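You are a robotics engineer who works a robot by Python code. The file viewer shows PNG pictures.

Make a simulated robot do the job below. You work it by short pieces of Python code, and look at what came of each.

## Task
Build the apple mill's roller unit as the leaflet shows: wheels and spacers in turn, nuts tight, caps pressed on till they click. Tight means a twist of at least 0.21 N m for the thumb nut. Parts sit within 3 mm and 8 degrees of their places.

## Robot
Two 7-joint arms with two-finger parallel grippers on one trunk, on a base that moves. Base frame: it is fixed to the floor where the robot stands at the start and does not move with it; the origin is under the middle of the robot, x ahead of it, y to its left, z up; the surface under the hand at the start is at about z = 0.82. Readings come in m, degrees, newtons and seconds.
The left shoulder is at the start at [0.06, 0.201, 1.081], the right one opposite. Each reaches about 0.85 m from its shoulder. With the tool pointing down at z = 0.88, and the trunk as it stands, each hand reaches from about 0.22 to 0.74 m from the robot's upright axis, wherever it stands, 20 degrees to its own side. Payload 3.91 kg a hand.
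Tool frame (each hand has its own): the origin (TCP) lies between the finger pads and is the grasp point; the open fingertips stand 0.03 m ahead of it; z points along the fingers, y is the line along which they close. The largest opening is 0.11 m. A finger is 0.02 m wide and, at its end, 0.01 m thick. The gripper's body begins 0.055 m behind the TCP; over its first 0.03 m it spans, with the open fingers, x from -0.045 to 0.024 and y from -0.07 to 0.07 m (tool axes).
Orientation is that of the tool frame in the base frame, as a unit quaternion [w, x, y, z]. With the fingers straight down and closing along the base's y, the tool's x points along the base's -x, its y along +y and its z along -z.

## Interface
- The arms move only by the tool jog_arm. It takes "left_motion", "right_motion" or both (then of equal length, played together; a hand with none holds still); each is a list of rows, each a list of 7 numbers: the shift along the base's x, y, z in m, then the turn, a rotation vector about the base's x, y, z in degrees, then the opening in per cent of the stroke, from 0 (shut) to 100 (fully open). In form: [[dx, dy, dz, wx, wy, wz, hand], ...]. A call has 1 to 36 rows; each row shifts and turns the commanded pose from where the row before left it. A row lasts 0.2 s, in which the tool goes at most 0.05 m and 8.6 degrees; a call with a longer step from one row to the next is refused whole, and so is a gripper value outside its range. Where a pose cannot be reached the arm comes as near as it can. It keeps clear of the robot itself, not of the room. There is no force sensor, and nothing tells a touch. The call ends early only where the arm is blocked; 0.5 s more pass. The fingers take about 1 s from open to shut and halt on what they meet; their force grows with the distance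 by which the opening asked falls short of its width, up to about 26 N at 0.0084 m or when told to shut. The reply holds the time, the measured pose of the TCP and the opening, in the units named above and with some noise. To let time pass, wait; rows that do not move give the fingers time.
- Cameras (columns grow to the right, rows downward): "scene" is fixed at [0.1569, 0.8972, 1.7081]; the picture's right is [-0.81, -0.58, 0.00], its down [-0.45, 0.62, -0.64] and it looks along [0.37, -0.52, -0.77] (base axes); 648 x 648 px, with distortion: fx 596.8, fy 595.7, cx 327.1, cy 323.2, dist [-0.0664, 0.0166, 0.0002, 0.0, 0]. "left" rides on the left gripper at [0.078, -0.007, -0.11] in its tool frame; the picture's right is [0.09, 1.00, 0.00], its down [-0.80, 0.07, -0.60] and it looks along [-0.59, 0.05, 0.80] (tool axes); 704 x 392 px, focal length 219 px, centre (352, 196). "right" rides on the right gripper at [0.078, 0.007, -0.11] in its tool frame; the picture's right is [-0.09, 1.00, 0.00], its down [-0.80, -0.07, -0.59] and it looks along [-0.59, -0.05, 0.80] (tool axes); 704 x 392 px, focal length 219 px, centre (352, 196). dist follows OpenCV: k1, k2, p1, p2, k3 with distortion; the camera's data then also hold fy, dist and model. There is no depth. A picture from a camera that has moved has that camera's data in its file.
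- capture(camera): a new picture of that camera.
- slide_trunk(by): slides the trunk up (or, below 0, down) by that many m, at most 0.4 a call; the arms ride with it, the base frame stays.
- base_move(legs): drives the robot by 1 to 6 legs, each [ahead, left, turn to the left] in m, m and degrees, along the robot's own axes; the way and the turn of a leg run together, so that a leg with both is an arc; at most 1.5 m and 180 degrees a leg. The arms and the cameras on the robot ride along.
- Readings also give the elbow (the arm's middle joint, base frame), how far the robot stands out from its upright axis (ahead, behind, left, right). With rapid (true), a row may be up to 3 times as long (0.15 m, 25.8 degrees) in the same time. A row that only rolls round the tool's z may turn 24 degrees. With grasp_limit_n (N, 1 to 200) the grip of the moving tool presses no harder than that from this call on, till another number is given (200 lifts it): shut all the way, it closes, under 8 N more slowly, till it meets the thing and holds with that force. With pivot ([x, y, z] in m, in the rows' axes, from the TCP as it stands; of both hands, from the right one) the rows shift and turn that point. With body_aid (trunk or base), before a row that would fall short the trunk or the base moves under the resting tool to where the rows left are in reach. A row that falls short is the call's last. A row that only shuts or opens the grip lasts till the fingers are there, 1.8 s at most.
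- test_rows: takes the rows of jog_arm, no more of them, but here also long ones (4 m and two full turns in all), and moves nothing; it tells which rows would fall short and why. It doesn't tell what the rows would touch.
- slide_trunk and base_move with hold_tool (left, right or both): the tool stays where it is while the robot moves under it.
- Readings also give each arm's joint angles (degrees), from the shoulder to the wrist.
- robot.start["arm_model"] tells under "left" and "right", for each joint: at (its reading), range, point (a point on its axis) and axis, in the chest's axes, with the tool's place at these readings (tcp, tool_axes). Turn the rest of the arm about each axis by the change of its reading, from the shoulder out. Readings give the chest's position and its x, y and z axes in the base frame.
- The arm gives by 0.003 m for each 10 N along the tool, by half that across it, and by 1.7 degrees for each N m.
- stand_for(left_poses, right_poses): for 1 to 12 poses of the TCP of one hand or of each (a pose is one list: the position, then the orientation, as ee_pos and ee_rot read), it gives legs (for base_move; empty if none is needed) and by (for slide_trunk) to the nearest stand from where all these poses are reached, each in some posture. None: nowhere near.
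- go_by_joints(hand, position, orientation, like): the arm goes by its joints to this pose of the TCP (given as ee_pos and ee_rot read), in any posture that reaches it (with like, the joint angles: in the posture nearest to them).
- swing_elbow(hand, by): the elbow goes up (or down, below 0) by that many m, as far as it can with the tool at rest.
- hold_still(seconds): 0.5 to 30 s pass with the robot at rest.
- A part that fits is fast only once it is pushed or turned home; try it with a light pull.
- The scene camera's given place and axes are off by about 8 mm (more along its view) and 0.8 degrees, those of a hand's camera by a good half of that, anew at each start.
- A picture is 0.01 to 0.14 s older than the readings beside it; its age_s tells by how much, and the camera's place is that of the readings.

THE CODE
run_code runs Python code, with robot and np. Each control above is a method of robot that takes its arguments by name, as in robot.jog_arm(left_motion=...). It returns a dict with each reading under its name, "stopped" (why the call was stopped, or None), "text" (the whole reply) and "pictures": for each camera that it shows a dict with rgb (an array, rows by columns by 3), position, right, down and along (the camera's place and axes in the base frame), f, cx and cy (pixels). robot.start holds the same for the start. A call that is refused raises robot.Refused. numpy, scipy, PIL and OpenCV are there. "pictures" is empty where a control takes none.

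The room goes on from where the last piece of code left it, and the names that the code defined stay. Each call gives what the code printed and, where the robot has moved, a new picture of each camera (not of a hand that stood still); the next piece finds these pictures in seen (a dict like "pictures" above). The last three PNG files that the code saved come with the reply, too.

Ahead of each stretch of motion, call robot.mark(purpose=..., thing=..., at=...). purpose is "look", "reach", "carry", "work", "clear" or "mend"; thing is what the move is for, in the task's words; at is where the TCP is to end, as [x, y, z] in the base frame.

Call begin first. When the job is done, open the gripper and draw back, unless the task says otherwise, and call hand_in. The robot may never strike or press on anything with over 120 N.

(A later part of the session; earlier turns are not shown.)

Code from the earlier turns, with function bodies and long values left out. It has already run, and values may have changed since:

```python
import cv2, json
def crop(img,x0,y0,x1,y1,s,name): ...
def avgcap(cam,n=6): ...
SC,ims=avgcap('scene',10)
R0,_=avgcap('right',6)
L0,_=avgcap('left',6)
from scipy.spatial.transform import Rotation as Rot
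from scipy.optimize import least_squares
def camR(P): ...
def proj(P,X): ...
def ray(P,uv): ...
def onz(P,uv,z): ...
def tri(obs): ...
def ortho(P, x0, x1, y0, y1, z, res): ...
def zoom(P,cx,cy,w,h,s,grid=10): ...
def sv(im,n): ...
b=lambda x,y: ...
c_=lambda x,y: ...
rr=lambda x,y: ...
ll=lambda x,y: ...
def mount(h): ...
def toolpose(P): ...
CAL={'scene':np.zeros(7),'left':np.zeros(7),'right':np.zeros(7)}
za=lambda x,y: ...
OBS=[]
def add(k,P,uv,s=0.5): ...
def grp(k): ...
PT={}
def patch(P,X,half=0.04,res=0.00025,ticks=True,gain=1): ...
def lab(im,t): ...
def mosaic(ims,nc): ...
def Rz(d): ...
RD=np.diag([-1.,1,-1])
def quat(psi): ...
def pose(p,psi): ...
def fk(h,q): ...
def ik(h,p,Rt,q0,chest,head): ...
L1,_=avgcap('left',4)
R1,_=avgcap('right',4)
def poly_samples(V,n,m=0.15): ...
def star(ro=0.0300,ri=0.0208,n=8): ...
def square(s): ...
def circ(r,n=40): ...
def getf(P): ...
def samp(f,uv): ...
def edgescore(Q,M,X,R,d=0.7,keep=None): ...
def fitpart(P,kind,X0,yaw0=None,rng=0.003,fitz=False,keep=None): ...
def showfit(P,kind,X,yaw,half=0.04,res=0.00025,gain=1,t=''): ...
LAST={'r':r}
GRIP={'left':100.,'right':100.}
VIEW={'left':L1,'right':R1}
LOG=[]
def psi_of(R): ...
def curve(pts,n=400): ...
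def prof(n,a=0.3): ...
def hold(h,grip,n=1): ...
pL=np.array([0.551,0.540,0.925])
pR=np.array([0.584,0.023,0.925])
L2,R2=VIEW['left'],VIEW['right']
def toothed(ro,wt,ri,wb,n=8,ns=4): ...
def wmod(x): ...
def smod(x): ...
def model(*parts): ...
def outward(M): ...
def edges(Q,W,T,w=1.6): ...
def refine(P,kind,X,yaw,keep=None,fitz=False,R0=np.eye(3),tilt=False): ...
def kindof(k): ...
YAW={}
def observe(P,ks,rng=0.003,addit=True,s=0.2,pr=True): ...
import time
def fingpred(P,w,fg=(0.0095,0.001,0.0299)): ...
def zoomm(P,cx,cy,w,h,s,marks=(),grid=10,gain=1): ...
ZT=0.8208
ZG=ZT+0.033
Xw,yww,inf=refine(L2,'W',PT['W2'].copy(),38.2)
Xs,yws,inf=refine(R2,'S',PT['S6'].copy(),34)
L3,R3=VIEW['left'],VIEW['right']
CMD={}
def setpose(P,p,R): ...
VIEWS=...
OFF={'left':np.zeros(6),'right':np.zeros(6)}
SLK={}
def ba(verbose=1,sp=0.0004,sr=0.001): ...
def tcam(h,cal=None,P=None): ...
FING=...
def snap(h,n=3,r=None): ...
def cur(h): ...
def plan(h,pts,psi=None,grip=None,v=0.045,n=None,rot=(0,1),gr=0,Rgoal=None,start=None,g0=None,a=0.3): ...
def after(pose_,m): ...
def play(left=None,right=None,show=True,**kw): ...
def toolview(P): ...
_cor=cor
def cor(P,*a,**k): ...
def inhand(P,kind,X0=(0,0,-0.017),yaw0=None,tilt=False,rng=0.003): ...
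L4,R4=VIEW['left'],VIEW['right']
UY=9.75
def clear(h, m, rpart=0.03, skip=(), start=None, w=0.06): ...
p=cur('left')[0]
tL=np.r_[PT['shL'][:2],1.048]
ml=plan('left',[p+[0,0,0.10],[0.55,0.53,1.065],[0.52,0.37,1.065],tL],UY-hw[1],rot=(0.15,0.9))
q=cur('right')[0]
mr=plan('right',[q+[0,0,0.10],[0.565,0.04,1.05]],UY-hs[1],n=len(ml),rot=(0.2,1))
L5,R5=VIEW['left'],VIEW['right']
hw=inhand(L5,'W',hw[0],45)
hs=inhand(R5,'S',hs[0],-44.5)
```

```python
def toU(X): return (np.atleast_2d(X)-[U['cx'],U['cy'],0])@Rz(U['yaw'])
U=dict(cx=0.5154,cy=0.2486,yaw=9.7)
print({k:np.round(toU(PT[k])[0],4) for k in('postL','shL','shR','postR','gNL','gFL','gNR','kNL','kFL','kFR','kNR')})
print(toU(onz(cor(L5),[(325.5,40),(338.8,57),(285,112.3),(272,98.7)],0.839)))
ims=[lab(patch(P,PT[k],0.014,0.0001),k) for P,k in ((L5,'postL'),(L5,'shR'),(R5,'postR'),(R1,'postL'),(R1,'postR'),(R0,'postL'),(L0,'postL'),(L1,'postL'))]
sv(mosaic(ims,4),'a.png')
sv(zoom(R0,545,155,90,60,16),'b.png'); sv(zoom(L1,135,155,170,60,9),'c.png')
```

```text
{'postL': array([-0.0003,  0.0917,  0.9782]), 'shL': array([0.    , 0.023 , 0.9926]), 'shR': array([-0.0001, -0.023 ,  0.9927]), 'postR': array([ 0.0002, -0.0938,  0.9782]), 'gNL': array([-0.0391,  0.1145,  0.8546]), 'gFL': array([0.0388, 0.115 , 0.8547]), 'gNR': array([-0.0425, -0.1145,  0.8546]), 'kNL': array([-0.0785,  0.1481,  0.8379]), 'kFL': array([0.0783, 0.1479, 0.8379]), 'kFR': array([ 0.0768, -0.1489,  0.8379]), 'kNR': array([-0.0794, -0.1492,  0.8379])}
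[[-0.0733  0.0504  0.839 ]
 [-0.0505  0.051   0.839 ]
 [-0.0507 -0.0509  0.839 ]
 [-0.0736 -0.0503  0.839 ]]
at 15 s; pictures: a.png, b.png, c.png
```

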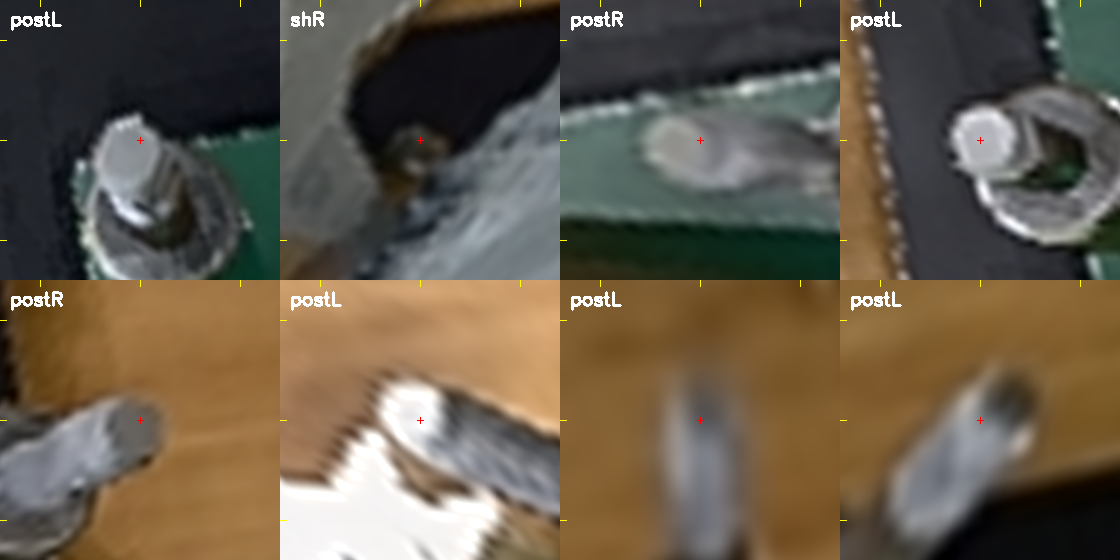

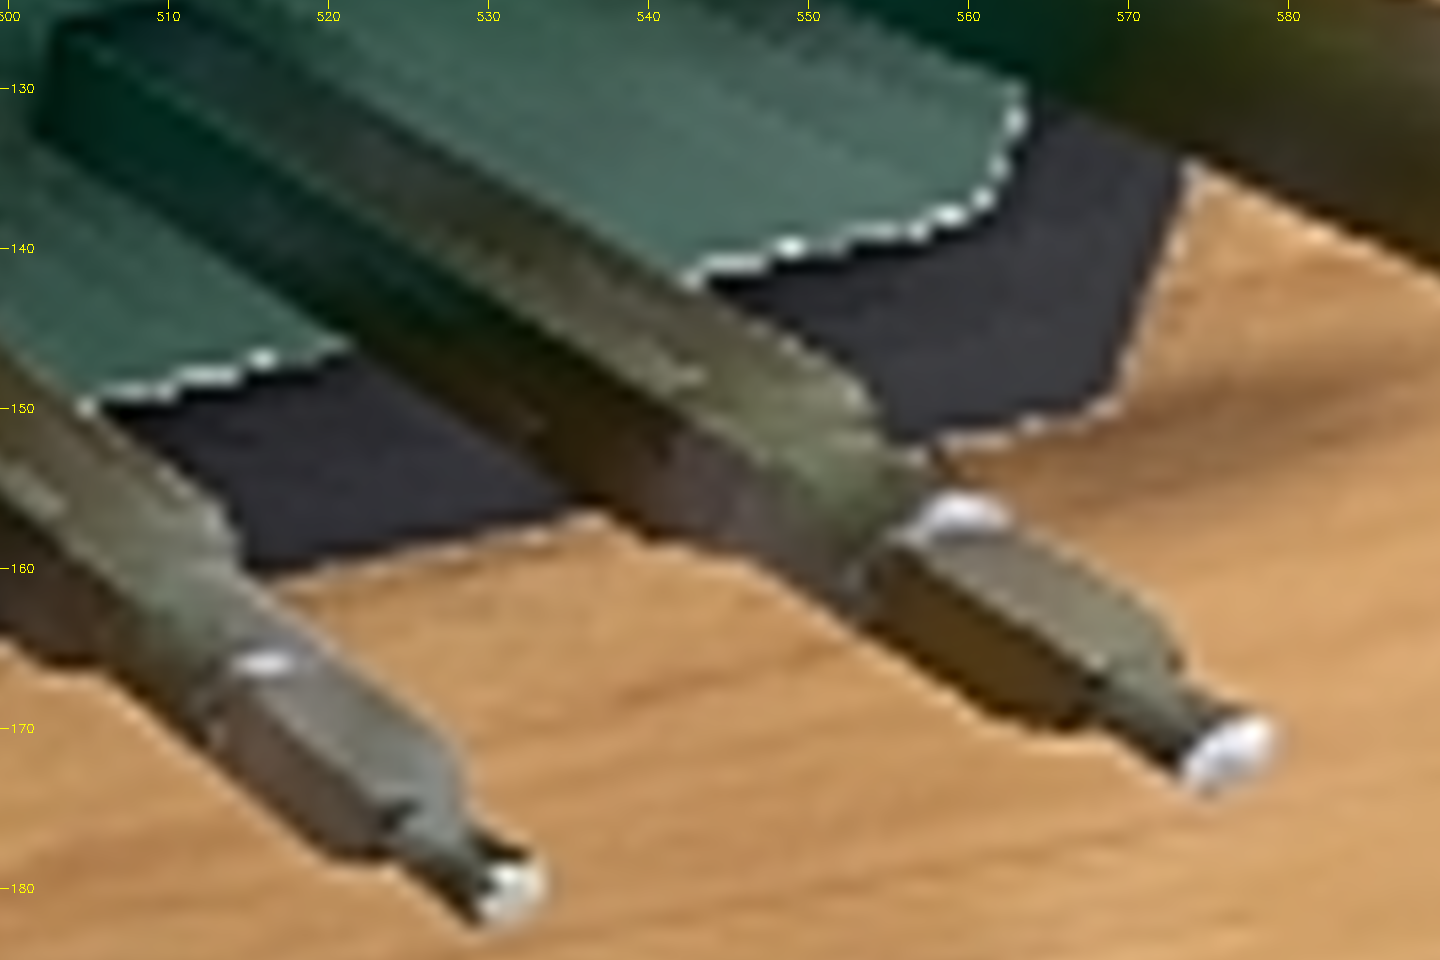

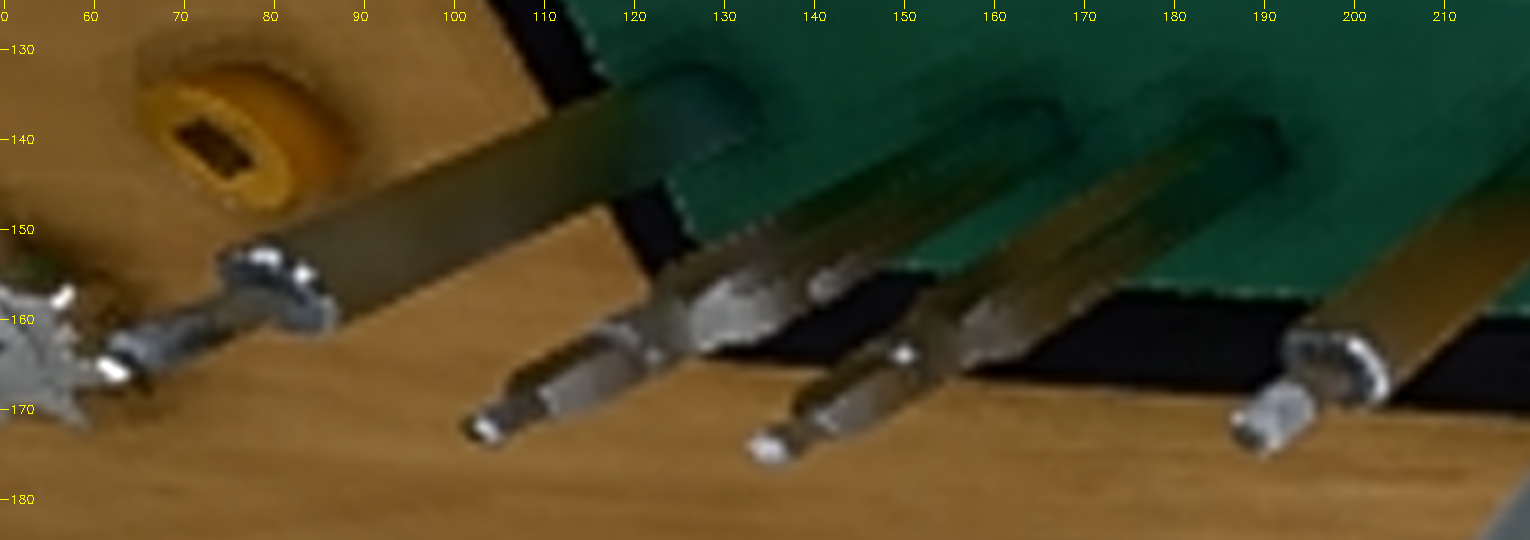

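```python
def ppick(k,P,dx,dy,s=0.35):
    uv=proj(cor(P),PT[k]+[dx/1e3,dy/1e3,0])[0]; OBS[:]=[o for o in OBS if not(o[0]==k and o[1] is P)]; add(k,P,uv,s)
def upick(k,P,uv,s=0.35):
    OBS[:]=[o for o in OBS if not(o[0]==k and o[1] is P)]; add(k,P,uv,s)
for a in (('postL',L5,-1.2,1.2),('shR',L5,-0.9,0.4,0.8),('postR',R5,-0.6,2.5,0.5),('postL',R1,.2,-.2),('postR',R1,-.6,.8),('postL',R0,.9,.9),('postL',L0,1.5,0,0.6),('postL',L1,2,-2.6),('shL',R1,.3,-.8),('shR',R1,.1,-.7)): ppick(*a)
for a in (('shL',L1,(134.5,174.3)),('shR',L1,(103,172.2)),('postR',L1,(62,165.2),0.6),('shL',R0,(576.3,171.8)),('shR',R0,(531,180.3))): upick(*a)
OBS[:]=[o for o in OBS if o[0][0] not in 'gk']
observe(L5,['W1','plL'],0.003); observe(R5,['W5','W6','S5','nutR'],0.003)
U.update(zk=0.838,zg=0.8546,zl=0.839,ku0=-0.079,ku1=0.078,kv=0.1485,gu=0.039,gv=0.115,lu0=-0.0735,lu1=-0.0506,lv=0.0506,pv=0.092,sv=0.023,zpost=0.9785,ztip=0.9935,zsho=0.952,rsho=0.0085)
UK=list(U)
def rods(U):
    R=Rz(U['yaw']); c=np.array([U['cx'],U['cy'],0])
    return {k:c+R@np.array([0,v,z]) for k,v,z in(('postL',U['pv'],U['zpost']),('postR',-U['pv'],U['zpost']),('shL',U['sv'],U['ztip']),('shR',-U['sv'],U['ztip']))}
def unit_pts(U):
    P=[];T=[];N=[];G=[]
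    def rect(u0,u1,v,z,nu,nv,g):
        a=np.linspace(0.06,0.94,nv); b_=np.linspace(0.12,0.88,nu)
        for u,sg in((u0,-1),(u1,1)):
            P.append(np.c_[np.full(nv,u),-v+2*v*a,np.full(nv,z)]);T.append(np.tile([0,1.,0],(nv,1)));N.append(np.tile([sg,0,0],(nv,1)));G.append(np.full(nv,g))
        for sg in(-1,1):
            P.append(np.c_[u0+(u1-u0)*b_,np.full(nu,sg*v),np.full(nu,z)]);T.append(np.tile([1.,0,0],(nu,1)));N.append(np.tile([0,sg,0],(nu,1)));G.append(np.full(nu,g))
    rect(U['lu0'],U['lu1'],U['lv'],U['zl'],10,24,0); rect(U['ku0'],U['ku1'],U['kv'],U['zk'],24,36,1); rect(-U['gu'],U['gu'],U['gv'],U['zg'],12,24,2)
    c,t=circ(1,20)
    for sg in(1,-1):
        P.append(np.c_[c*U['rsho']+[0,sg*U['pv']],np.full(20,U['zsho'])]);T.append(np.c_[t,np.zeros(20)]);N.append(np.c_[c,np.zeros(20)]);G.append(np.full(20,3))
    R=Rz(U['yaw']); return np.vstack(P)@R.T+[U['cx'],U['cy'],0],np.vstack(T)@R.T,np.vstack(N)@R.T,np.concatenate(G)
def gmask(P,rpart=0):
    m=np.zeros(P['rgb'].shape[:2],np.uint8); h=P['cam']
    if h=='scene': return m
    Q=tcam(h); w=P.get('w',0.11)
    def hull(X): cv2.fillConvexPoly(m,cv2.convexHull(np.round(proj(Q,X)).astype(np.int32)),1)
    for sy in(-1,1): hull(np.array([[x,sy*(w/2+t),z] for x in(-.0115,.0115) for z,tt in((0.031,0.012),(0.008,0.019),(-0.04,0.028)) for t in(-0.001,tt)]))
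    if rpart: hull(np.array([[rpart*np.cos(a),rpart*np.sin(a),z] for a in np.arange(0,6.28,.3) for z in(0.012,0.038)]))
    m[217:,125:580]=1; m[300:]=1
    return cv2.dilate(m,np.ones((5,5),np.uint8))
STACK={'shL':0.8546,'shR':0.8546}; EXTRA=[]
def hidden(c,W,cyl):
    hid=np.zeros(len(W),bool)
    for (x,y),r,z0,z1 in cyl:
        for z in np.linspace(z0,z1,max(2,int((z1-z0)/0.004))):
            t=(z-W[:,2])/(c[2]-W[:,2]); Xy=W[:,:2]+(c[:2]-W[:,:2])*t[:,None]
            hid|=(t>0.002)&(np.linalg.norm(Xy-[x,y],axis=1)<r)
    return hid
def unit_edges(P,slk=None,rpart=0,w=2.0):
    Q=cor(P,slk=slk); W,T,N,G=unit_pts(U); c=Q['position']; uv=proj(Q,W); H,Wd=P['rgb'].shape[:2]
    ok=(uv[:,0]>5)&(uv[:,0]<Wd-5)&(uv[:,1]>5)&(uv[:,1]<H-5)&((W-c)@Q['along']>0.02)
    m=gmask(P,rpart); ii=np.clip(np.round(uv).astype(int),0,[Wd-1,H-1]); ok&=m[ii[:,1],ii[:,0]]==0
    ok&=(G==0)|(((c-W)*N).sum(1)<-0.002*(G==3))
    rd=rods(U); cyl=[(rd[k][:2],0.011,0.8546,U['zsho']-0.002) for k in('postL','postR')]+[(rd[k][:2],0.0055,U['zsho'],U['zpost']) for k in('postL','postR')]+[(rd[k][:2],0.010,0.8546,U['ztip']) for k in('shL','shR')]
    cyl+=[(rd[k][:2],0.032,0.8546,z) for k,z in STACK.items() if z>0.86]+EXTRA
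    ok&=~hidden(c,W,cyl)
    t=(U['zg']-W[:,2])/(c[2]-W[:,2]); Y=toU(W+(c-W)*t[:,None]); ok&=~((G<2)&(np.abs(Y[:,0])<U['gu']+0.003)&(np.abs(Y[:,1])<U['gv']+0.003))
    i=np.where(ok)[0]
    if len(i)==0: return i,np.zeros((0,2)),np.zeros((0,2)),np.zeros(0)
    e,n,wt=edges(Q,W[i],T[i],w); return i,e,n,wt*np.array([1,0.7,0.5,0.6])[G[i]]
UV_=[(SC,0),(R0,0),(L0,0),(R1,0),(L1,0),(L2,0),(R2,0),(L3,0),(L5,0.031),(R5,0.016)]
def ba(verbose=1,sp=0.0009,sr=0.0012,nfev=10):
    rn=('postL','postR','shL','shR')
    names=sorted({o[0] for o in OBS if o[0] not in rn}); groups=sorted({grp(k) for k in names if grp(k)})
    views={}
    for i,(k,P,uv,s) in enumerate(OBS): views.setdefault(id(P),(P,[]))[1].append(i)
    for P,_ in UV_: views.setdefault(id(P),(P,[]))
    ED={id(P):P['ued'] if 'ued' in P and P.get('frozen') else unit_edges(P,SLK.get(id(P)),rp) for P,rp in UV_}
    for P,_ in UV_: P['ued']=ED[id(P)]
    hv=[k for k,(P,ii) in views.items() if P['cam']!='scene']
    SS=np.array([[sp]*3+[sr]*3 if 'cmd' in views[k][0] else [0.0012]*3+[0.003]*3 for k in hv])
    U0=np.array([U[k] for k in UK]); nu=len(UK); US=np.array([2 if k=='yaw' else 0.003 for k in UK])
    x0=[np.concatenate([CAL[c] for c in ('scene','left','right')]),np.array([0.0095,0.001,0.03]),OFF['left'],OFF['right'],U0]
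    x0+=[PT[k] for k in names]
    x0.append([np.mean([PT[k][2] for k in names if grp(k)==g]) for g in groups])
    x0+= [SLK.get(k,np.zeros(6)) for k in hv]; x0=np.concatenate(x0)
    idx={k:i for i,k in enumerate(names+list(rn))}; a0=36+nu; a=a0+3*len(names); b2=a+len(groups)
    UV=np.array([o[2] for o in OBS]); SG=np.array([o[3] for o in OBS])[:,None]; IX=np.array([idx[o[0]] for o in OBS])
    DV={h:np.array([np.r_[(V['given'][0]+V['rd'])/2-V['cmd'][0],Rot.from_matrix(V['given'][1]@V['cmd'][1].T).as_rotvec()] for V in VIEWS if V['cam']==h]) for h in OFF}
    def res(x,det=False):
        cal={'scene':x[:7],'left':x[7:14],'right':x[14:21]}; fg=x[21:24]; off={'left':x[24:30],'right':x[30:36]}; Ux=dict(zip(UK,x[36:a0])); rd=rods(Ux)
        X=np.vstack([x[a0:a].reshape(-1,3)]+[rd[k] for k in rn]); Z=dict(zip(groups,x[a:b2])); sl=dict(zip(hv,x[b2:].reshape(-1,6)))
        E=np.zeros((len(OBS),2)); W=unit_pts(Ux)[0]; EE={}
        for k,(P,ii) in views.items():
            Q=cor(P,cal,sl.get(k),off)
            if ii: E[ii]=proj(Q,X[IX[ii]])-UV[ii]
            if k in ED and len(ED[k][0]): i,e,n,wt=ED[k]; EE[k]=((proj(Q,W[i])-e)*n).sum(1)*wt
        r=[(E/SG).ravel()]+[v/0.5 for v in EE.values()]; EF=[]; cc={h:tcam(h,cal) for h in off}
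        for (h,P,(sx,sy),w,uv) in FING: EF.append(proj(cc[h],np.array([sx*fg[0],sy*(w/2+fg[1]),fg[2]]))[0]-uv)
        r.append(np.array(EF).ravel()/0.4)
        r.append((fg-[0.01,0,0.03])/[0.001,0.001,0.0007]); r.append((x[36:a0]-U0)/US); r.append([(Ux['zl']-Ux['zk']-0.0005)/0.0007])
        r.append(x[:7]/[.006,.006,.012,.01,.01,.01,.002])
        for c in (x[7:14],x[14:21]): r.append(c/[.003,.003,.005,.006,.006,.006,.001])
        for h in off: r.append((off[h]-DV[h].mean(0))/np.array([.001]*3+[.003]*3)*np.sqrt(len(DV[h])))
        r.append(np.array([(X[idx[k],2]-Z[grp(k)])/0.0002 for k in names if grp(k)]))
        r.append((x[b2:].reshape(-1,6)/SS).ravel())
        if det: return cal,fg,X,Z,E,sl,off,Ux,EE
        return np.concatenate(r)
    s=least_squares(res,x0,loss='soft_l1',f_scale=1.0,x_scale='jac',max_nfev=nfev)
    cal,fg,X,Z,E,sl,off,Ux,EE=res(s.x,True); CAL.update(cal); SLK.update(sl); OFF.update(off); U.update(Ux)
    for k in idx: PT[k]=X[idx[k]]
    if verbose:
        for i,c in enumerate(cal): print(c,np.round(cal[c][:3]*1000,2),np.round(np.degrees(cal[c][3:6]),2),round(cal[c][6],4))
        for h in off: print('off',h,np.round(off[h][:3]*1e3,2),np.round(np.degrees(off[h][3:]),2))
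        print('finger',fg); print({k:round(float(v),4) for k,v in Z.items()}); print({k:round(float(v),4) for k,v in U.items()}); print('med',np.median(np.abs(E)),'cost',s.cost)
        for k in hv[-10:]: print(views[k][0]['cam'],len(views[k][1]),np.round(sl[k][:3]*1000,2),np.round(np.degrees(sl[k][3:]),2),(len(EE[k]),round(np.median(np.abs(EE[k])),2)) if k in EE else '')
        for k in rn: print(k,PT[k],np.round(np.array([E[i] for i,o in enumerate(OBS) if o[0]==k]).ravel(),1))
t0=time.time(); ba(0); ba(); print(time.time()-t0)
def showunit(P,slk,cx,cy,w,h,s):
    Q=cor(P,slk=slk); W=unit_pts(U)[0]; return zoomm(P,cx,cy,w,h,s,np.vstack([proj(Q,W[P['ued'][0]]),proj(Q,list(rods(U).values()))]),grid=20)
sv(showunit(L5,SLK[id(L5)],340,115,260,220,5),'a.png'); sv(showunit(R1,SLK[id(R1)],335,70,260,140,5),'b.png')
```

```text
W1 [-2.9 -0.4 -0. ] 68.8 {'med': 0.1, 'n': 120, 'size': array([ 0.  , -0.16]), 'tilt': array([-0.,  0.])}
plL [-2.9  0.5 -0. ] 89.6 {'med': 0.03, 'n': 20, 'size': array([-0.]), 'tilt': array([0., 0.])}
W5 [-2.7  0.4  0. ] 21.9 {'med': 0.106, 'n': 120, 'size': array([ 0.07, -0.14]), 'tilt': array([ 0., -0.])}
W6 [-1.3  0.9  0. ] 30.5 {'med': 0.073, 'n': 120, 'size': array([-0.  , -0.12]), 'tilt': array([ 0., -0.])}
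S5 [-1.6  0.3 -0. ] 15.6 {'med': 0.077, 'n': 96, 'size': array([-0.04, -0.66]), 'tilt': array([0., 0.])}
nutR [-2.   1.8  0. ] 85.6 {'med': 0.106, 'n': 56, 'size': array([ 0.15, -0.1 ]), 'tilt': array([0., 0.])}
scene [-0.42 -2.45  1.01] [ 0.29 -0.55 -0.41] 0.0011
left [1.97 0.13 0.8 ] [0.37 0.41 0.43] 0.0002
right [ 0.7  -0.96  4.4 ] [-0.27  0.34 -0.29] 0.0002
off left [ 0.11 -1.63  1.33] [-0.23 -0.01  0.11]
off right [-1.06 -1.96 -0.96] [-0.11  0.04  0.04]
finger [0.0095 0.0009 0.0299]
{'zG': 0.8346, 'zW': 0.8363, 'zcap': 0.8346, 'znut': 0.8379, 'zpl': 0.8456}
{'cx': 0.5154, 'cy': 0.2483, 'yaw': 9.5459, 'zk': 0.8384, 'zg': 0.8548, 'zl': 0.8408, 'ku0': -0.0789, 'ku1': 0.0786, 'kv': 0.1485, 'gu': 0.04, 'gv': 0.1152, 'lu0': -0.0714, 'lu1': -0.0486, 'lv': 0.0504, 'pv': 0.0921, 'sv': 0.0228, 'zpost': 0.9788, 'ztip': 0.993, 'zsho': 0.9531, 'rsho': 0.0089}
med 0.06338558308709707 cost 88.01244093795047
right 15 [0.41 0.33 0.05] [ 0.04  0.09 -0.02] (114, np.float64(0.1))
left 11 [ 0.15 -0.02 -0.11] [ 0.11 -0.07 -0.02] (115, np.float64(0.14))
right 16 [ 0.34  1.11 -0.02] [-0.   -0.03 -0.09] (187, np.float64(0.11))
left 12 [ 0.06  2.08 -0.46] [ 0.04  0.02 -0.11] (120, np.float64(0.12))
left 5 [-0.82 -0.18  0.23] [-0.19  0.01  0.06] (52, np.float64(0.06))
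right 4 [-0.05  0.37 -2.44] [0.02 0.1  0.  ] (7, np.float64(0.08))
left 3 [-0.61 -0.3   0.05] [-0.02  0.03 -0.01] (19, np.float64(0.06))
right 3 [-0.49 -0.43  0.63] [-0.01 -0.01  0.01] 
left 4 [ 1.08 -0.89 -0.05] [ 0.05 -0.08  0.  ] (165, np.float64(0.06))
right 5 [ 0.22 -0.61  0.96] [-0.03 -0.04  0.13] (123, np.float64(0.09))
postL [0.5001 0.3391 0.9788] [ 0.1  0.1 -0.  -0.   0.   0.2  0.2 -0.2 -0.1  0.  -0.1 -0.1]
postR [0.5306 0.1575 0.9788] [ 0.   0.1 -0.1  0.1 -0.4 -0.1  1.4 -0.6]
shL [0.5116 0.2708 0.993 ] [ 0.4 -0.5 -0.1 -0.5  0.6  0.4 -0.2  0.2]
shR [0.5191 0.2258 0.993 ] [-0.1 -0.3 -0.4 -0.5 -0.1 -0.2 -0.   0.3 -0.   0.3]
26.93714952468872
at 15 s; pictures: a.png, b.png
```

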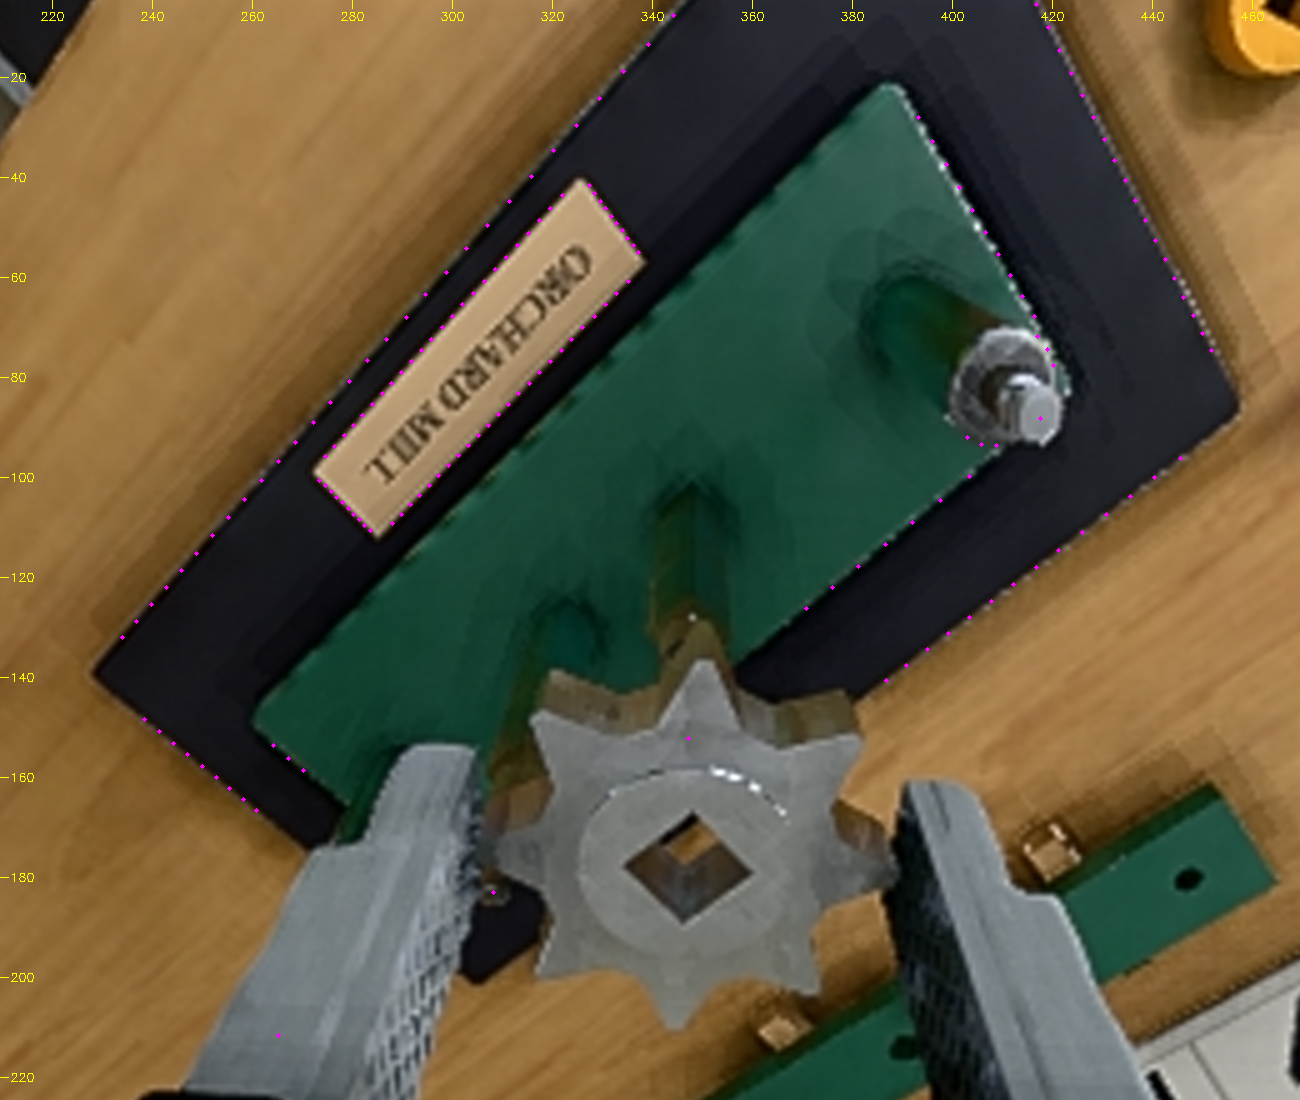

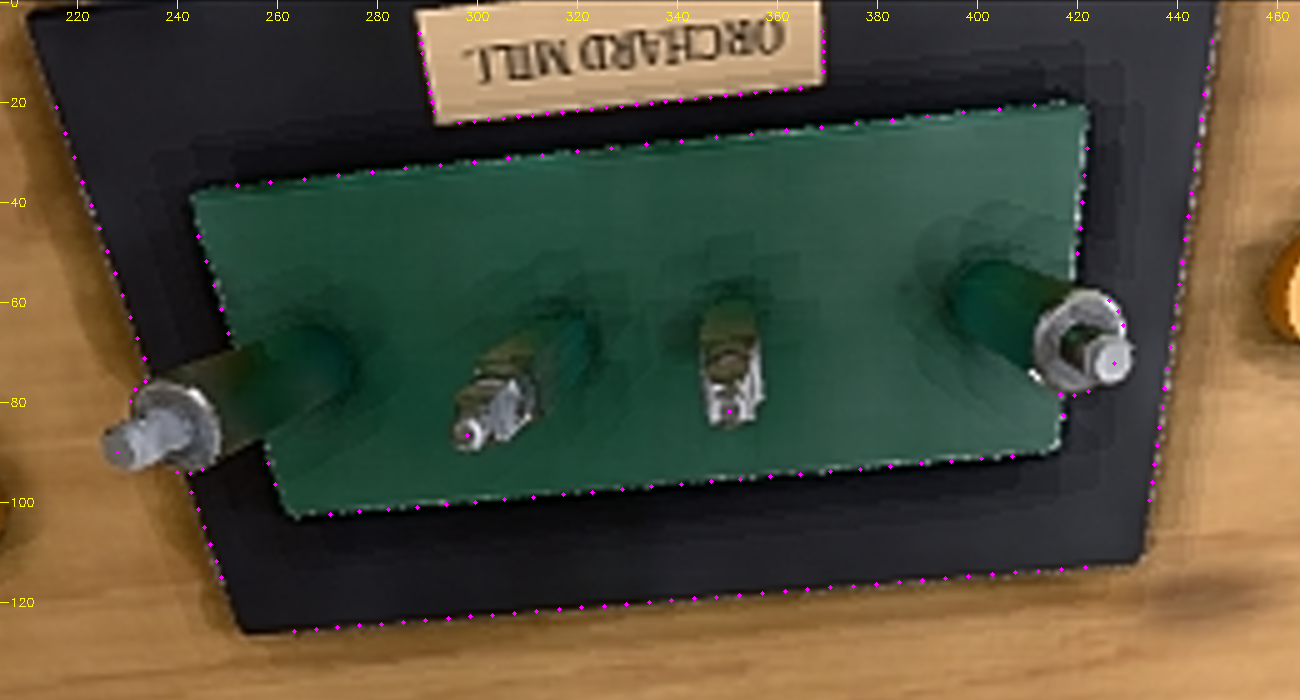

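```python
zs=np.arange(0.93,0.9951,0.005); print(np.c_[zs,proj(cor(R0,slk=SLK[id(R0)]),np.c_[np.tile(PT['shL'][:2],(len(zs),1)),zs])])
def localize(P,rpart=0,pts=(),pr=True):
    sl=SLK.get(id(P),np.zeros(6)); W=unit_pts(U)[0]
    for w in (3.0,1.6):
        i,e,n,wt=unit_edges(P,sl,rpart,w)
        def f(s):
            Q=cor(P,slk=s); r=[((proj(Q,W[i])-e)*n).sum(1)*wt/0.4,s/np.array([.0012]*3+[.002]*3)]
            r+=[(proj(Q,X)[0]-uv)/sg for X,uv,sg in pts]; return np.concatenate(r)
        s=least_squares(f,sl,loss='soft_l1',x_scale=1e-3); sl=s.x
    P['ued']=(i,e,n,wt); SLK[id(P)]=sl; sd=np.sqrt(np.diag(np.linalg.inv(s.jac.T@s.jac)))
    if pr: print('loc',P['cam'],np.round(sl[:3]*1e3,2),np.round(np.degrees(sl[3:]),2),'n',len(i),'med',round(np.median(np.abs(s.fun[:len(i)]))*0.4,2) if len(i) else None,'sd',np.round(sd[:3]*1e3,2))
    return cor(P,slk=sl)['tool']
def partworld(T,X,yaw):
    p,R=T; Rp=R@RD; return p+Rp@X, psi_of(R)+yaw
def wrap(a,m=90): return (a+m/2)%m-m/2
def align(h,T,hold_,k,zpart,dyaw=0):
    # target for cur(h) that puts the held part's top centre on rod k at height zpart, upright and squared
    X,yaw=hold_; W,yw=partworld(T,X,yaw); dy=wrap(U['yaw']+dyaw-yw)
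    Rg=Rz(psi_of(T[1])+dy)@RD; pg=np.r_[PT[k][:2],zpart]-Rg@RD@X
    p,R=cur(h); print('part off',np.round((W-PT[k])*1e3,2),'yaw off %.2f'%(-dy))
    return p+(pg-T[0]), Rg@T[1].T@R
T=localize(L5,0.031); hw=inhand(L5,'W',(0,0,-0.0175),45)
HOLD={'left':(hw[0],hw[1])}
pg,Rg=align('left',T,HOLD['left'],'shL',U['ztip'])
robot.mark(purpose="carry",thing="wheel",at=pg.tolist())
p=cur('left')[0]
r=play(plan('left',[np.r_[pg[:2],p[2]-0.008],pg],Rgoal=Rg,n=4,rot=(0,0.6))); L6=VIEW['left']
T=localize(L6,0.031); hw=inhand(L6,'W',(0,0,-0.0175),45); align('left',T,hw[:2],'shL',U['ztip'])
sv(zoomm(L6,348,175,60,50,20,proj(cor(L6,slk=SLK[id(L6)]),[PT['shL']])),'a.png')
```

```text
[[  0.93   537.2546 147.9742]
 [  0.935  539.8393 149.5716]
 [  0.94   542.4971 151.2142]
 [  0.945  545.231  152.9038]
 [  0.95   548.0446 154.6426]
 [  0.955  550.9412 156.4328]
 [  0.96   553.9247 158.2766]
 [  0.965  556.9989 160.1766]
 [  0.97   560.1681 162.1352]
 [  0.975  563.4368 164.1553]
 [  0.98   566.8097 166.2398]
 [  0.985  570.2918 168.3918]
 [  0.99   573.8887 170.6147]
 [  0.995  577.6059 172.912 ]]
loc left [ 1.25 -1.26 -0.04] [ 0.14 -0.04  0.01] n 165 med 0.06 sd [0.42 0.42 0.25]
in hand [  0.15  -0.18 -17.5 ] 45.14 {'med': 0.086, 'n': 118, 'size': array([-0.12,  0.03]), 'tilt': array([-0., -0.])} | free z [  0.62  -0.15 -18.27] 45.12 {'med': 0.09, 'n': 119, 'size': array([-0.02,  0.06]), 'tilt': array([-0., -0.])}
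part off [ 1.75 -1.16 37.71] yaw off 0.10
left n 4 t 15.8 p [0.5103 0.2723 1.0105] psi -35.60 w 0.0579 cam [-1.6  0.1 -0.6] [-0.13  0.05  0.17] rd [-0.1 -0.3 -0. ] q [-23.5, 31.6, 9.9, 103.7, -25.6, 59.1, 3.3] cz 1.081
loc left [-0.34 -0.47 -0.57] [-0.04 -0.    0.08] n 158 med 0.07 sd [0.29 0.23 0.21]
in hand [  0.15  -0.17 -17.5 ] 45.19 {'med': 0.092, 'n': 117, 'size': array([-0.14, -0.07]), 'tilt': array([-0.,  0.])} | free z [  0.85  -0.13 -18.66] 45.18 {'med': 0.09, 'n': 117, 'size': array([-0.01, -0.01]), 'tilt': array([-0.,  0.])}
part off [-1.6   0.75 -0.53] yaw off 0.12
at 16 s; pictures: scene, left, a.png
```

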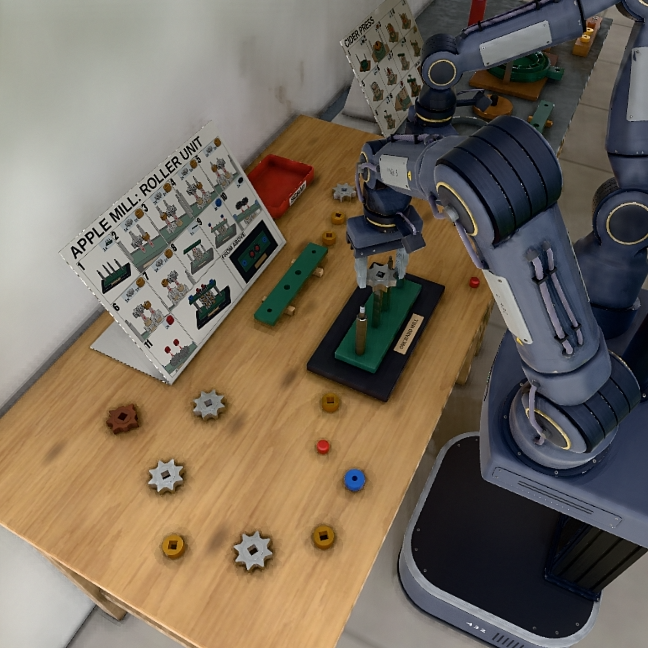

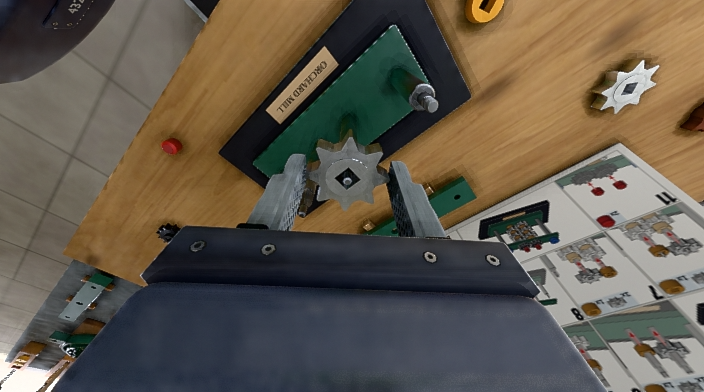

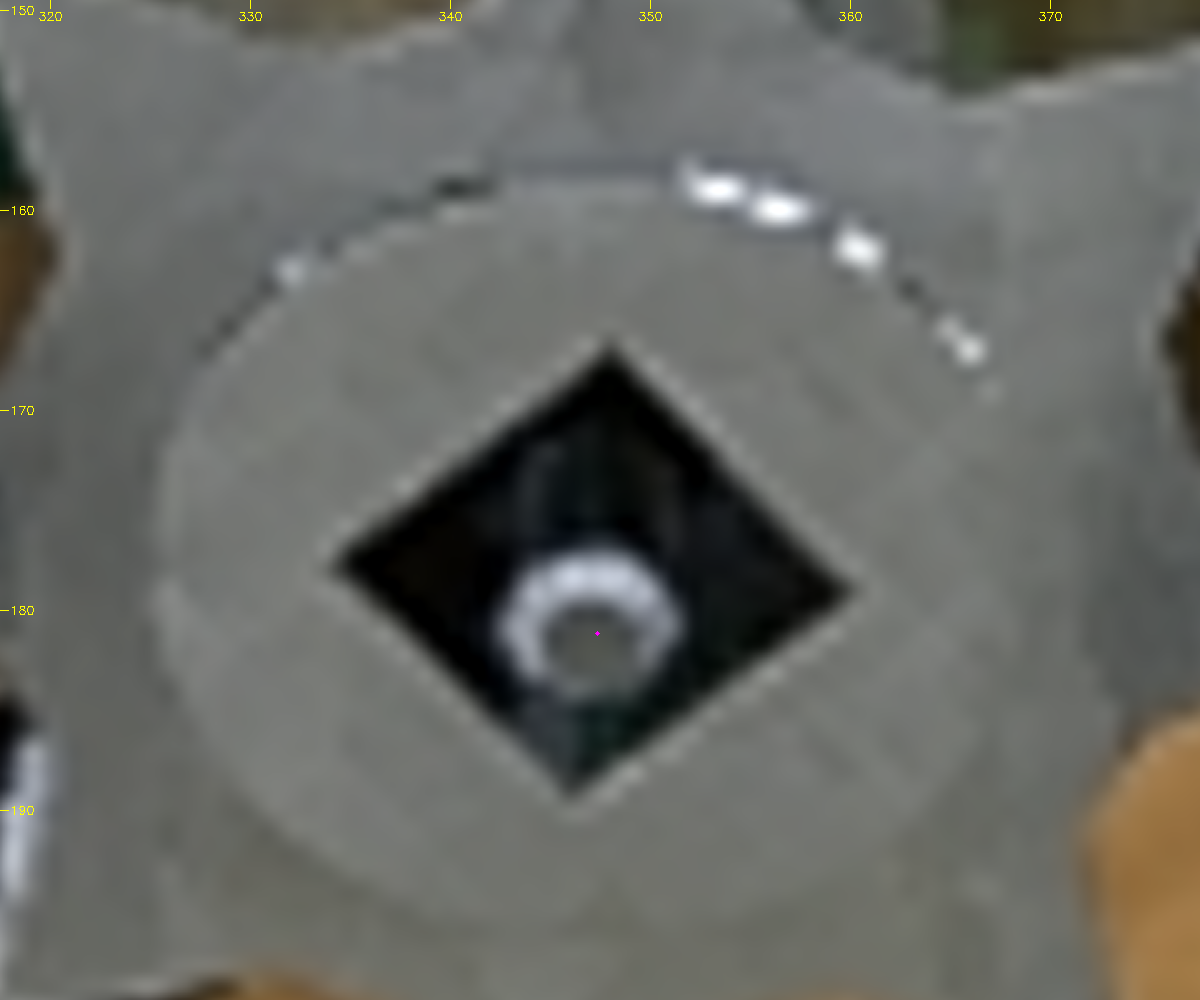

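```python
HOLD['left']=(np.array([0.0004,-0.00015,-0.0179]),45.19)
ZLOW=0.946
pg,Rg=align('left',T,HOLD['left'],'shL',ZLOW-0.0179)
p=cur('left')[0]
m1=plan('left',[np.r_[pg[:2],p[2]-0.007]],Rgoal=Rg,n=2,a=0.01)
m2=plan('left',[pg],start=after(cur('left'),m1),n=6,a=0.2)
robot.mark(purpose="carry",thing="wheel",at=pg.tolist())
r=play(np.vstack([m1,m2])); L7=VIEW['left']
T=localize(L7,0.031); hw=inhand(L7,'W',(0,0,-0.0179),45); align('left',T,HOLD['left'],'shL',U['ztip'])
sv(zoomm(L7,348,175,130,110,9,proj(cor(L7,slk=SLK[id(L7)]),[PT['shL']])),'a.png')
```

```text
part off [-1.38  0.63 -0.93] yaw off 0.12
left n 8 t 17.6 p [0.5117 0.2717 0.9466] psi -35.72 w 0.0579 cam [-0.9 -0.4 -0.6] [0.13 0.06 0.02] rd [-1.3 -0.4 -0.3] q [-23.1, 38.6, 7.0, 107.0, -29.8, 49.0, 6.2] cz 1.0804
loc left [-0.62 -0.16 -0.62] [ 0.08  0.07 -0.04] n 146 med 0.11 sd [0.2  0.13 0.16]
in hand [  0.62  -0.02 -17.9 ] 45.42 {'med': 0.15, 'n': 94, 'size': array([-0.09,  0.21]), 'tilt': array([-0.,  0.])} | free z [  0.94  -0.   -18.42] 45.41 {'med': 0.191, 'n': 99, 'size': array([-0.02,  0.01]), 'tilt': array([-0.,  0.])}
part off [ -0.3    0.35 -64.94] yaw off -0.12
at 18 s; pictures: scene, left, a.png
```

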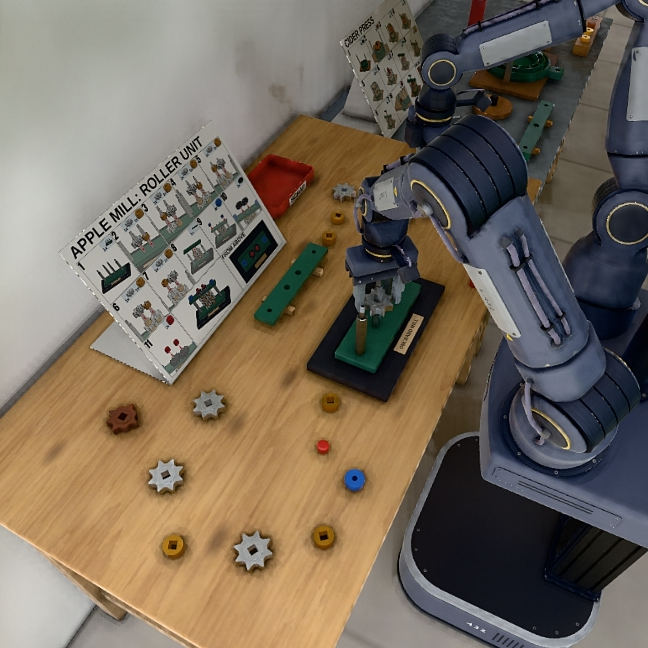

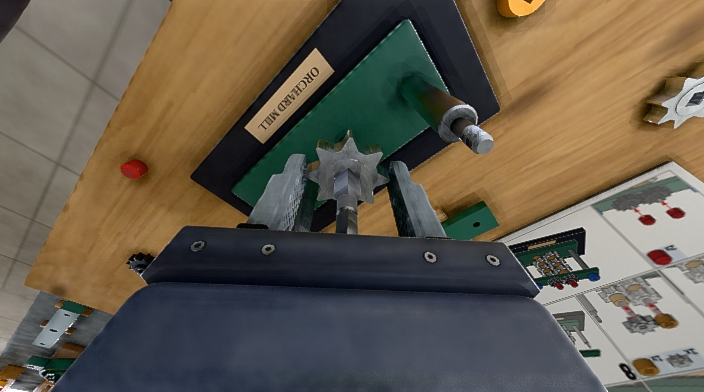

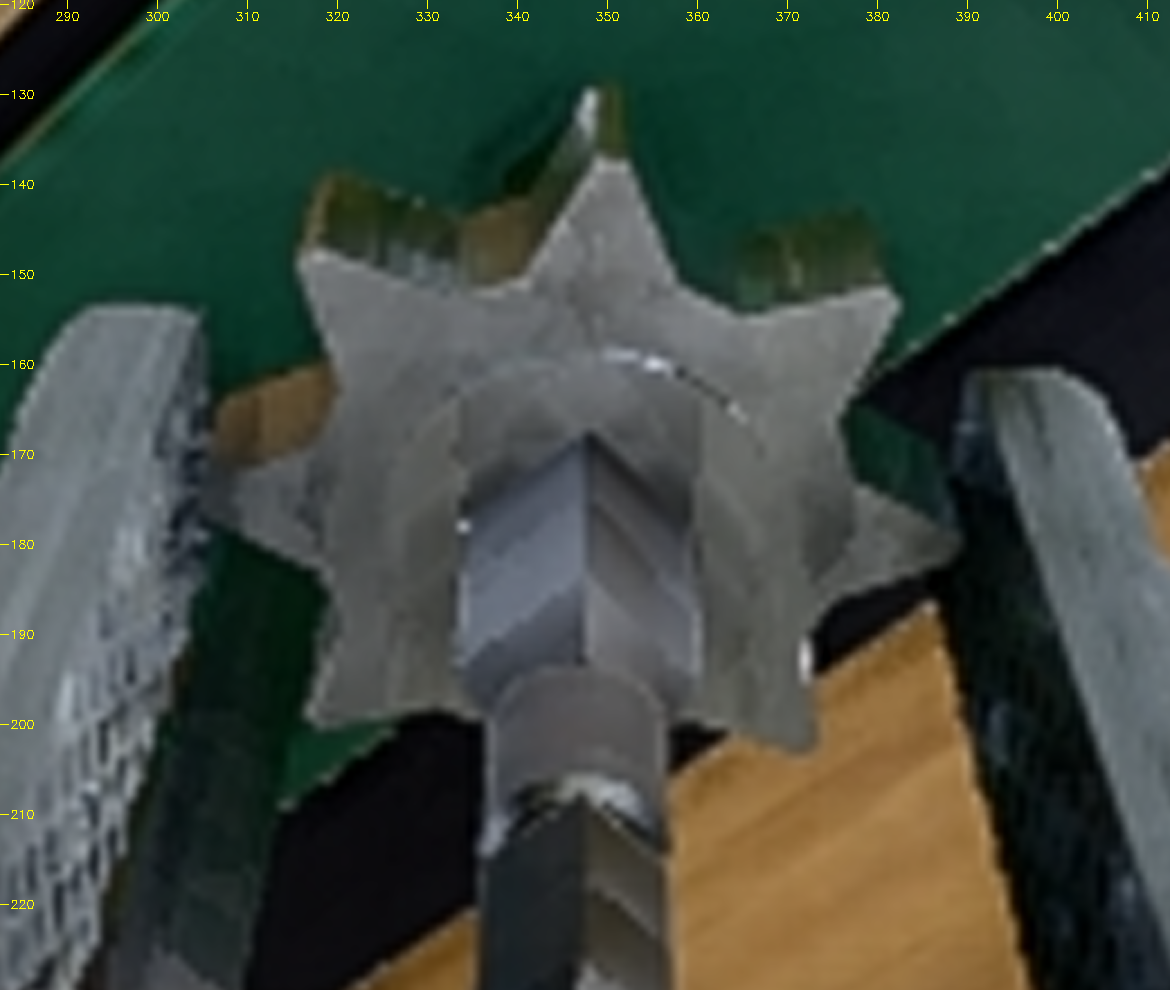

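```python
def path(h,pts,psi=None,grip=None,vmax=0.046,v0=0.012,v1=0.003,k0=0.9,k1=0.45,rot=(0.15,0.8),gr=0,Rgoal=None,start=None,g0=None):
    p0,R0_=start or cur(h); C,s=curve([p0]+[np.array(p,float) for p in pts],1500); S_=s[-1]
    Rg=Rgoal if Rgoal is not None else (R0_ if psi is None else Rz(psi)@RD)
    w=Rot.from_matrix(Rg@R0_.T).as_rotvec(degrees=True); wn=np.linalg.norm(w)
    fr=lambda x:(lambda t:0.5*t+0.5*t*t*(3-2*t))(np.clip((x/S_-rot[0])/(rot[1]-rot[0]),0,1))
    v=np.minimum(vmax,np.minimum(v0+k0*s,v1+k1*(S_-s)))
    dfr=np.gradient(fr(s),s)*wn; v=np.minimum(v,8.0/np.maximum(dfr,1e-6))
    t=np.r_[0,np.cumsum(np.diff(s)/((v[1:]+v[:-1])/2))]; m=max(1,int(np.ceil(t[-1])))
    ss=np.interp(np.linspace(0,t[-1],m+1),t,s); X=np.c_[[np.interp(ss,s,C[:,i]) for i in range(3)]].T
    g0=GRIP[h] if g0 is None else g0; g1=g0 if grip is None else grip
    return np.c_[np.diff(X,axis=0),np.diff(fr(ss))[:,None]*w,np.where(ss[1:]/S_>gr,g1,g0)]
def delay(m,n,g): return np.vstack([hold(None,g,n),m]) if n>0 else m
def handgap(ml,mr):
    n=max(len(ml),len(mr)); f=lambda h,m:cur(h)[0]+np.cumsum(np.vstack([m[:,:3],np.zeros((n-len(m),3))]),0)
    return np.round(np.linalg.norm((f('left',ml)-f('right',mr))[:,:2],axis=1),2)
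PY={k:float(np.median(v)) for k,v in YAW.items()}; PY['S1']=38.5; print(PY)
PSI={'left':U['yaw']-45,'right':U['yaw']+45}; ZG=ZT+0.0328
def fetch(h,k,psi,gopen,gpick,zg=None,zup=1.05):
    p=cur(h)[0]; g=np.r_[PT[k][:2],zg or ZG]; d=g-p; d[2]=0; d/=np.linalg.norm(d)
    top=np.r_[p[:2],zup]
    m=path(h,[np.r_[p[:2],max(p[2]+0.02,zup-0.03)],top+[0,0,0.012],top+d*0.06+[0,0,0.012],np.r_[g[:2]-0.01*d[:2],1.045],np.r_[g[:2],0.95],g],psi,gpick,gr=0.33,g0=gopen,rot=(0.25,0.85),v1=0.005,k1=0.6)
    return np.vstack([hold(h,gopen),m]),g
def pickpsi(h,k): return PSI[h]+wrap(PY[k]-U['yaw'])
ml,g=fetch('left','S1',pickpsi('left','S1'),66,45)
HOLD['right']=(np.array([0.0003,0.00005,-0.0202]),-44.2)
q=cur('right')[0]; tR=np.r_[PT['shR'][:2],1.045]
mr=delay(path('right',[[0.53,0.19,1.062],tR+[0,0,0.012],tR],U['yaw']+44.2),7,0)
print(clear('left',ml,0,w=0.073),clear('right',mr,0.015,w=0.03),handgap(ml,mr))
robot.mark(purpose="reach",thing="spacer",at=g.tolist())
r=play(ml,mr); R6=VIEW['right']; STACK['shL']=0.871
T=localize(R6,0.016); hs=inhand(R6,'S',HOLD['right'][0],-44); align('right',T,HOLD['right'],'shR',U['ztip'])
sv(showunit(R6,SLK[id(R6)],360,120,300,220,4.5),'a.png')
```

```text
{'W1': 68.7, 'W2': 38.150000000000006, 'W3': 66.7, 'W4': 71.6, 'S1': 38.5, 'S2': 35.25, 'S3': 50.9, 'W5': 22.0, 'W6': 30.6, 'S4': 35.7, 'S5': 15.55, 'nutL': 84.1, 'plL': 89.0, 'plA': 83.80000000000001, 'plB': 81.75, 'plR': 7.6, 'S6': 35.35, 'nutR': 85.6}
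[ 9. 14. 14. 15. 30. 40. 35. 25. 34. 21. 22. 23. 23. 23.] [96. 96. 96. 96. 96. 96. 96. 80. 53. 43. 38. 29. 26. 24. 21. 18.] [0.24 0.24 0.24 0.24 0.28 0.32 0.37 0.37 0.34 0.3  0.27 0.25 0.23 0.22 0.22 0.22]
left n 16 t 22.2 p [0.4893 0.4425 0.8536] psi -6.50 w 0.0496 cam [ 0.2 -0.3 -0.6] [ 0.2  -0.1  -0.08] rd [ 0.8 -1.3 -0.8] q [-5.5, 39.7, -8.5, 115.3, -32.1, 28.8, 11.5] cz 1.0809
right n 16 t 22.2 p [0.5191 0.2258 1.045 ] psi 53.75 w 0.0295 cam [ 0.   0.8 -0.8] [ 0.2   0.13 -0.07] rd [-0.2 -0.4 -0.4] q [-25.6, 30.5, 11.7, 98.9, -24.0, 65.5, 5.1] cz 1.0809
loc right [-0.64 -0.3   0.13] [ 0.16  0.09 -0.07] n 174 med 0.12 sd [0.43 0.32 0.24]
in hand [  0.18   0.01 -20.2 ] -43.93 {'med': 0.082, 'n': 96, 'size': array([-0.15,  0.06]), 'tilt': array([0., 0.])} | free z [  0.9   -0.06 -21.39] -43.93 {'med': 0.087, 'n': 96, 'size': array([-0.01,  0.12]), 'tilt': array([0., 0.])}
part off [-0.53  0.03 31.94] yaw off -0.07
at 22 s; pictures: scene, right, left, a.png
```

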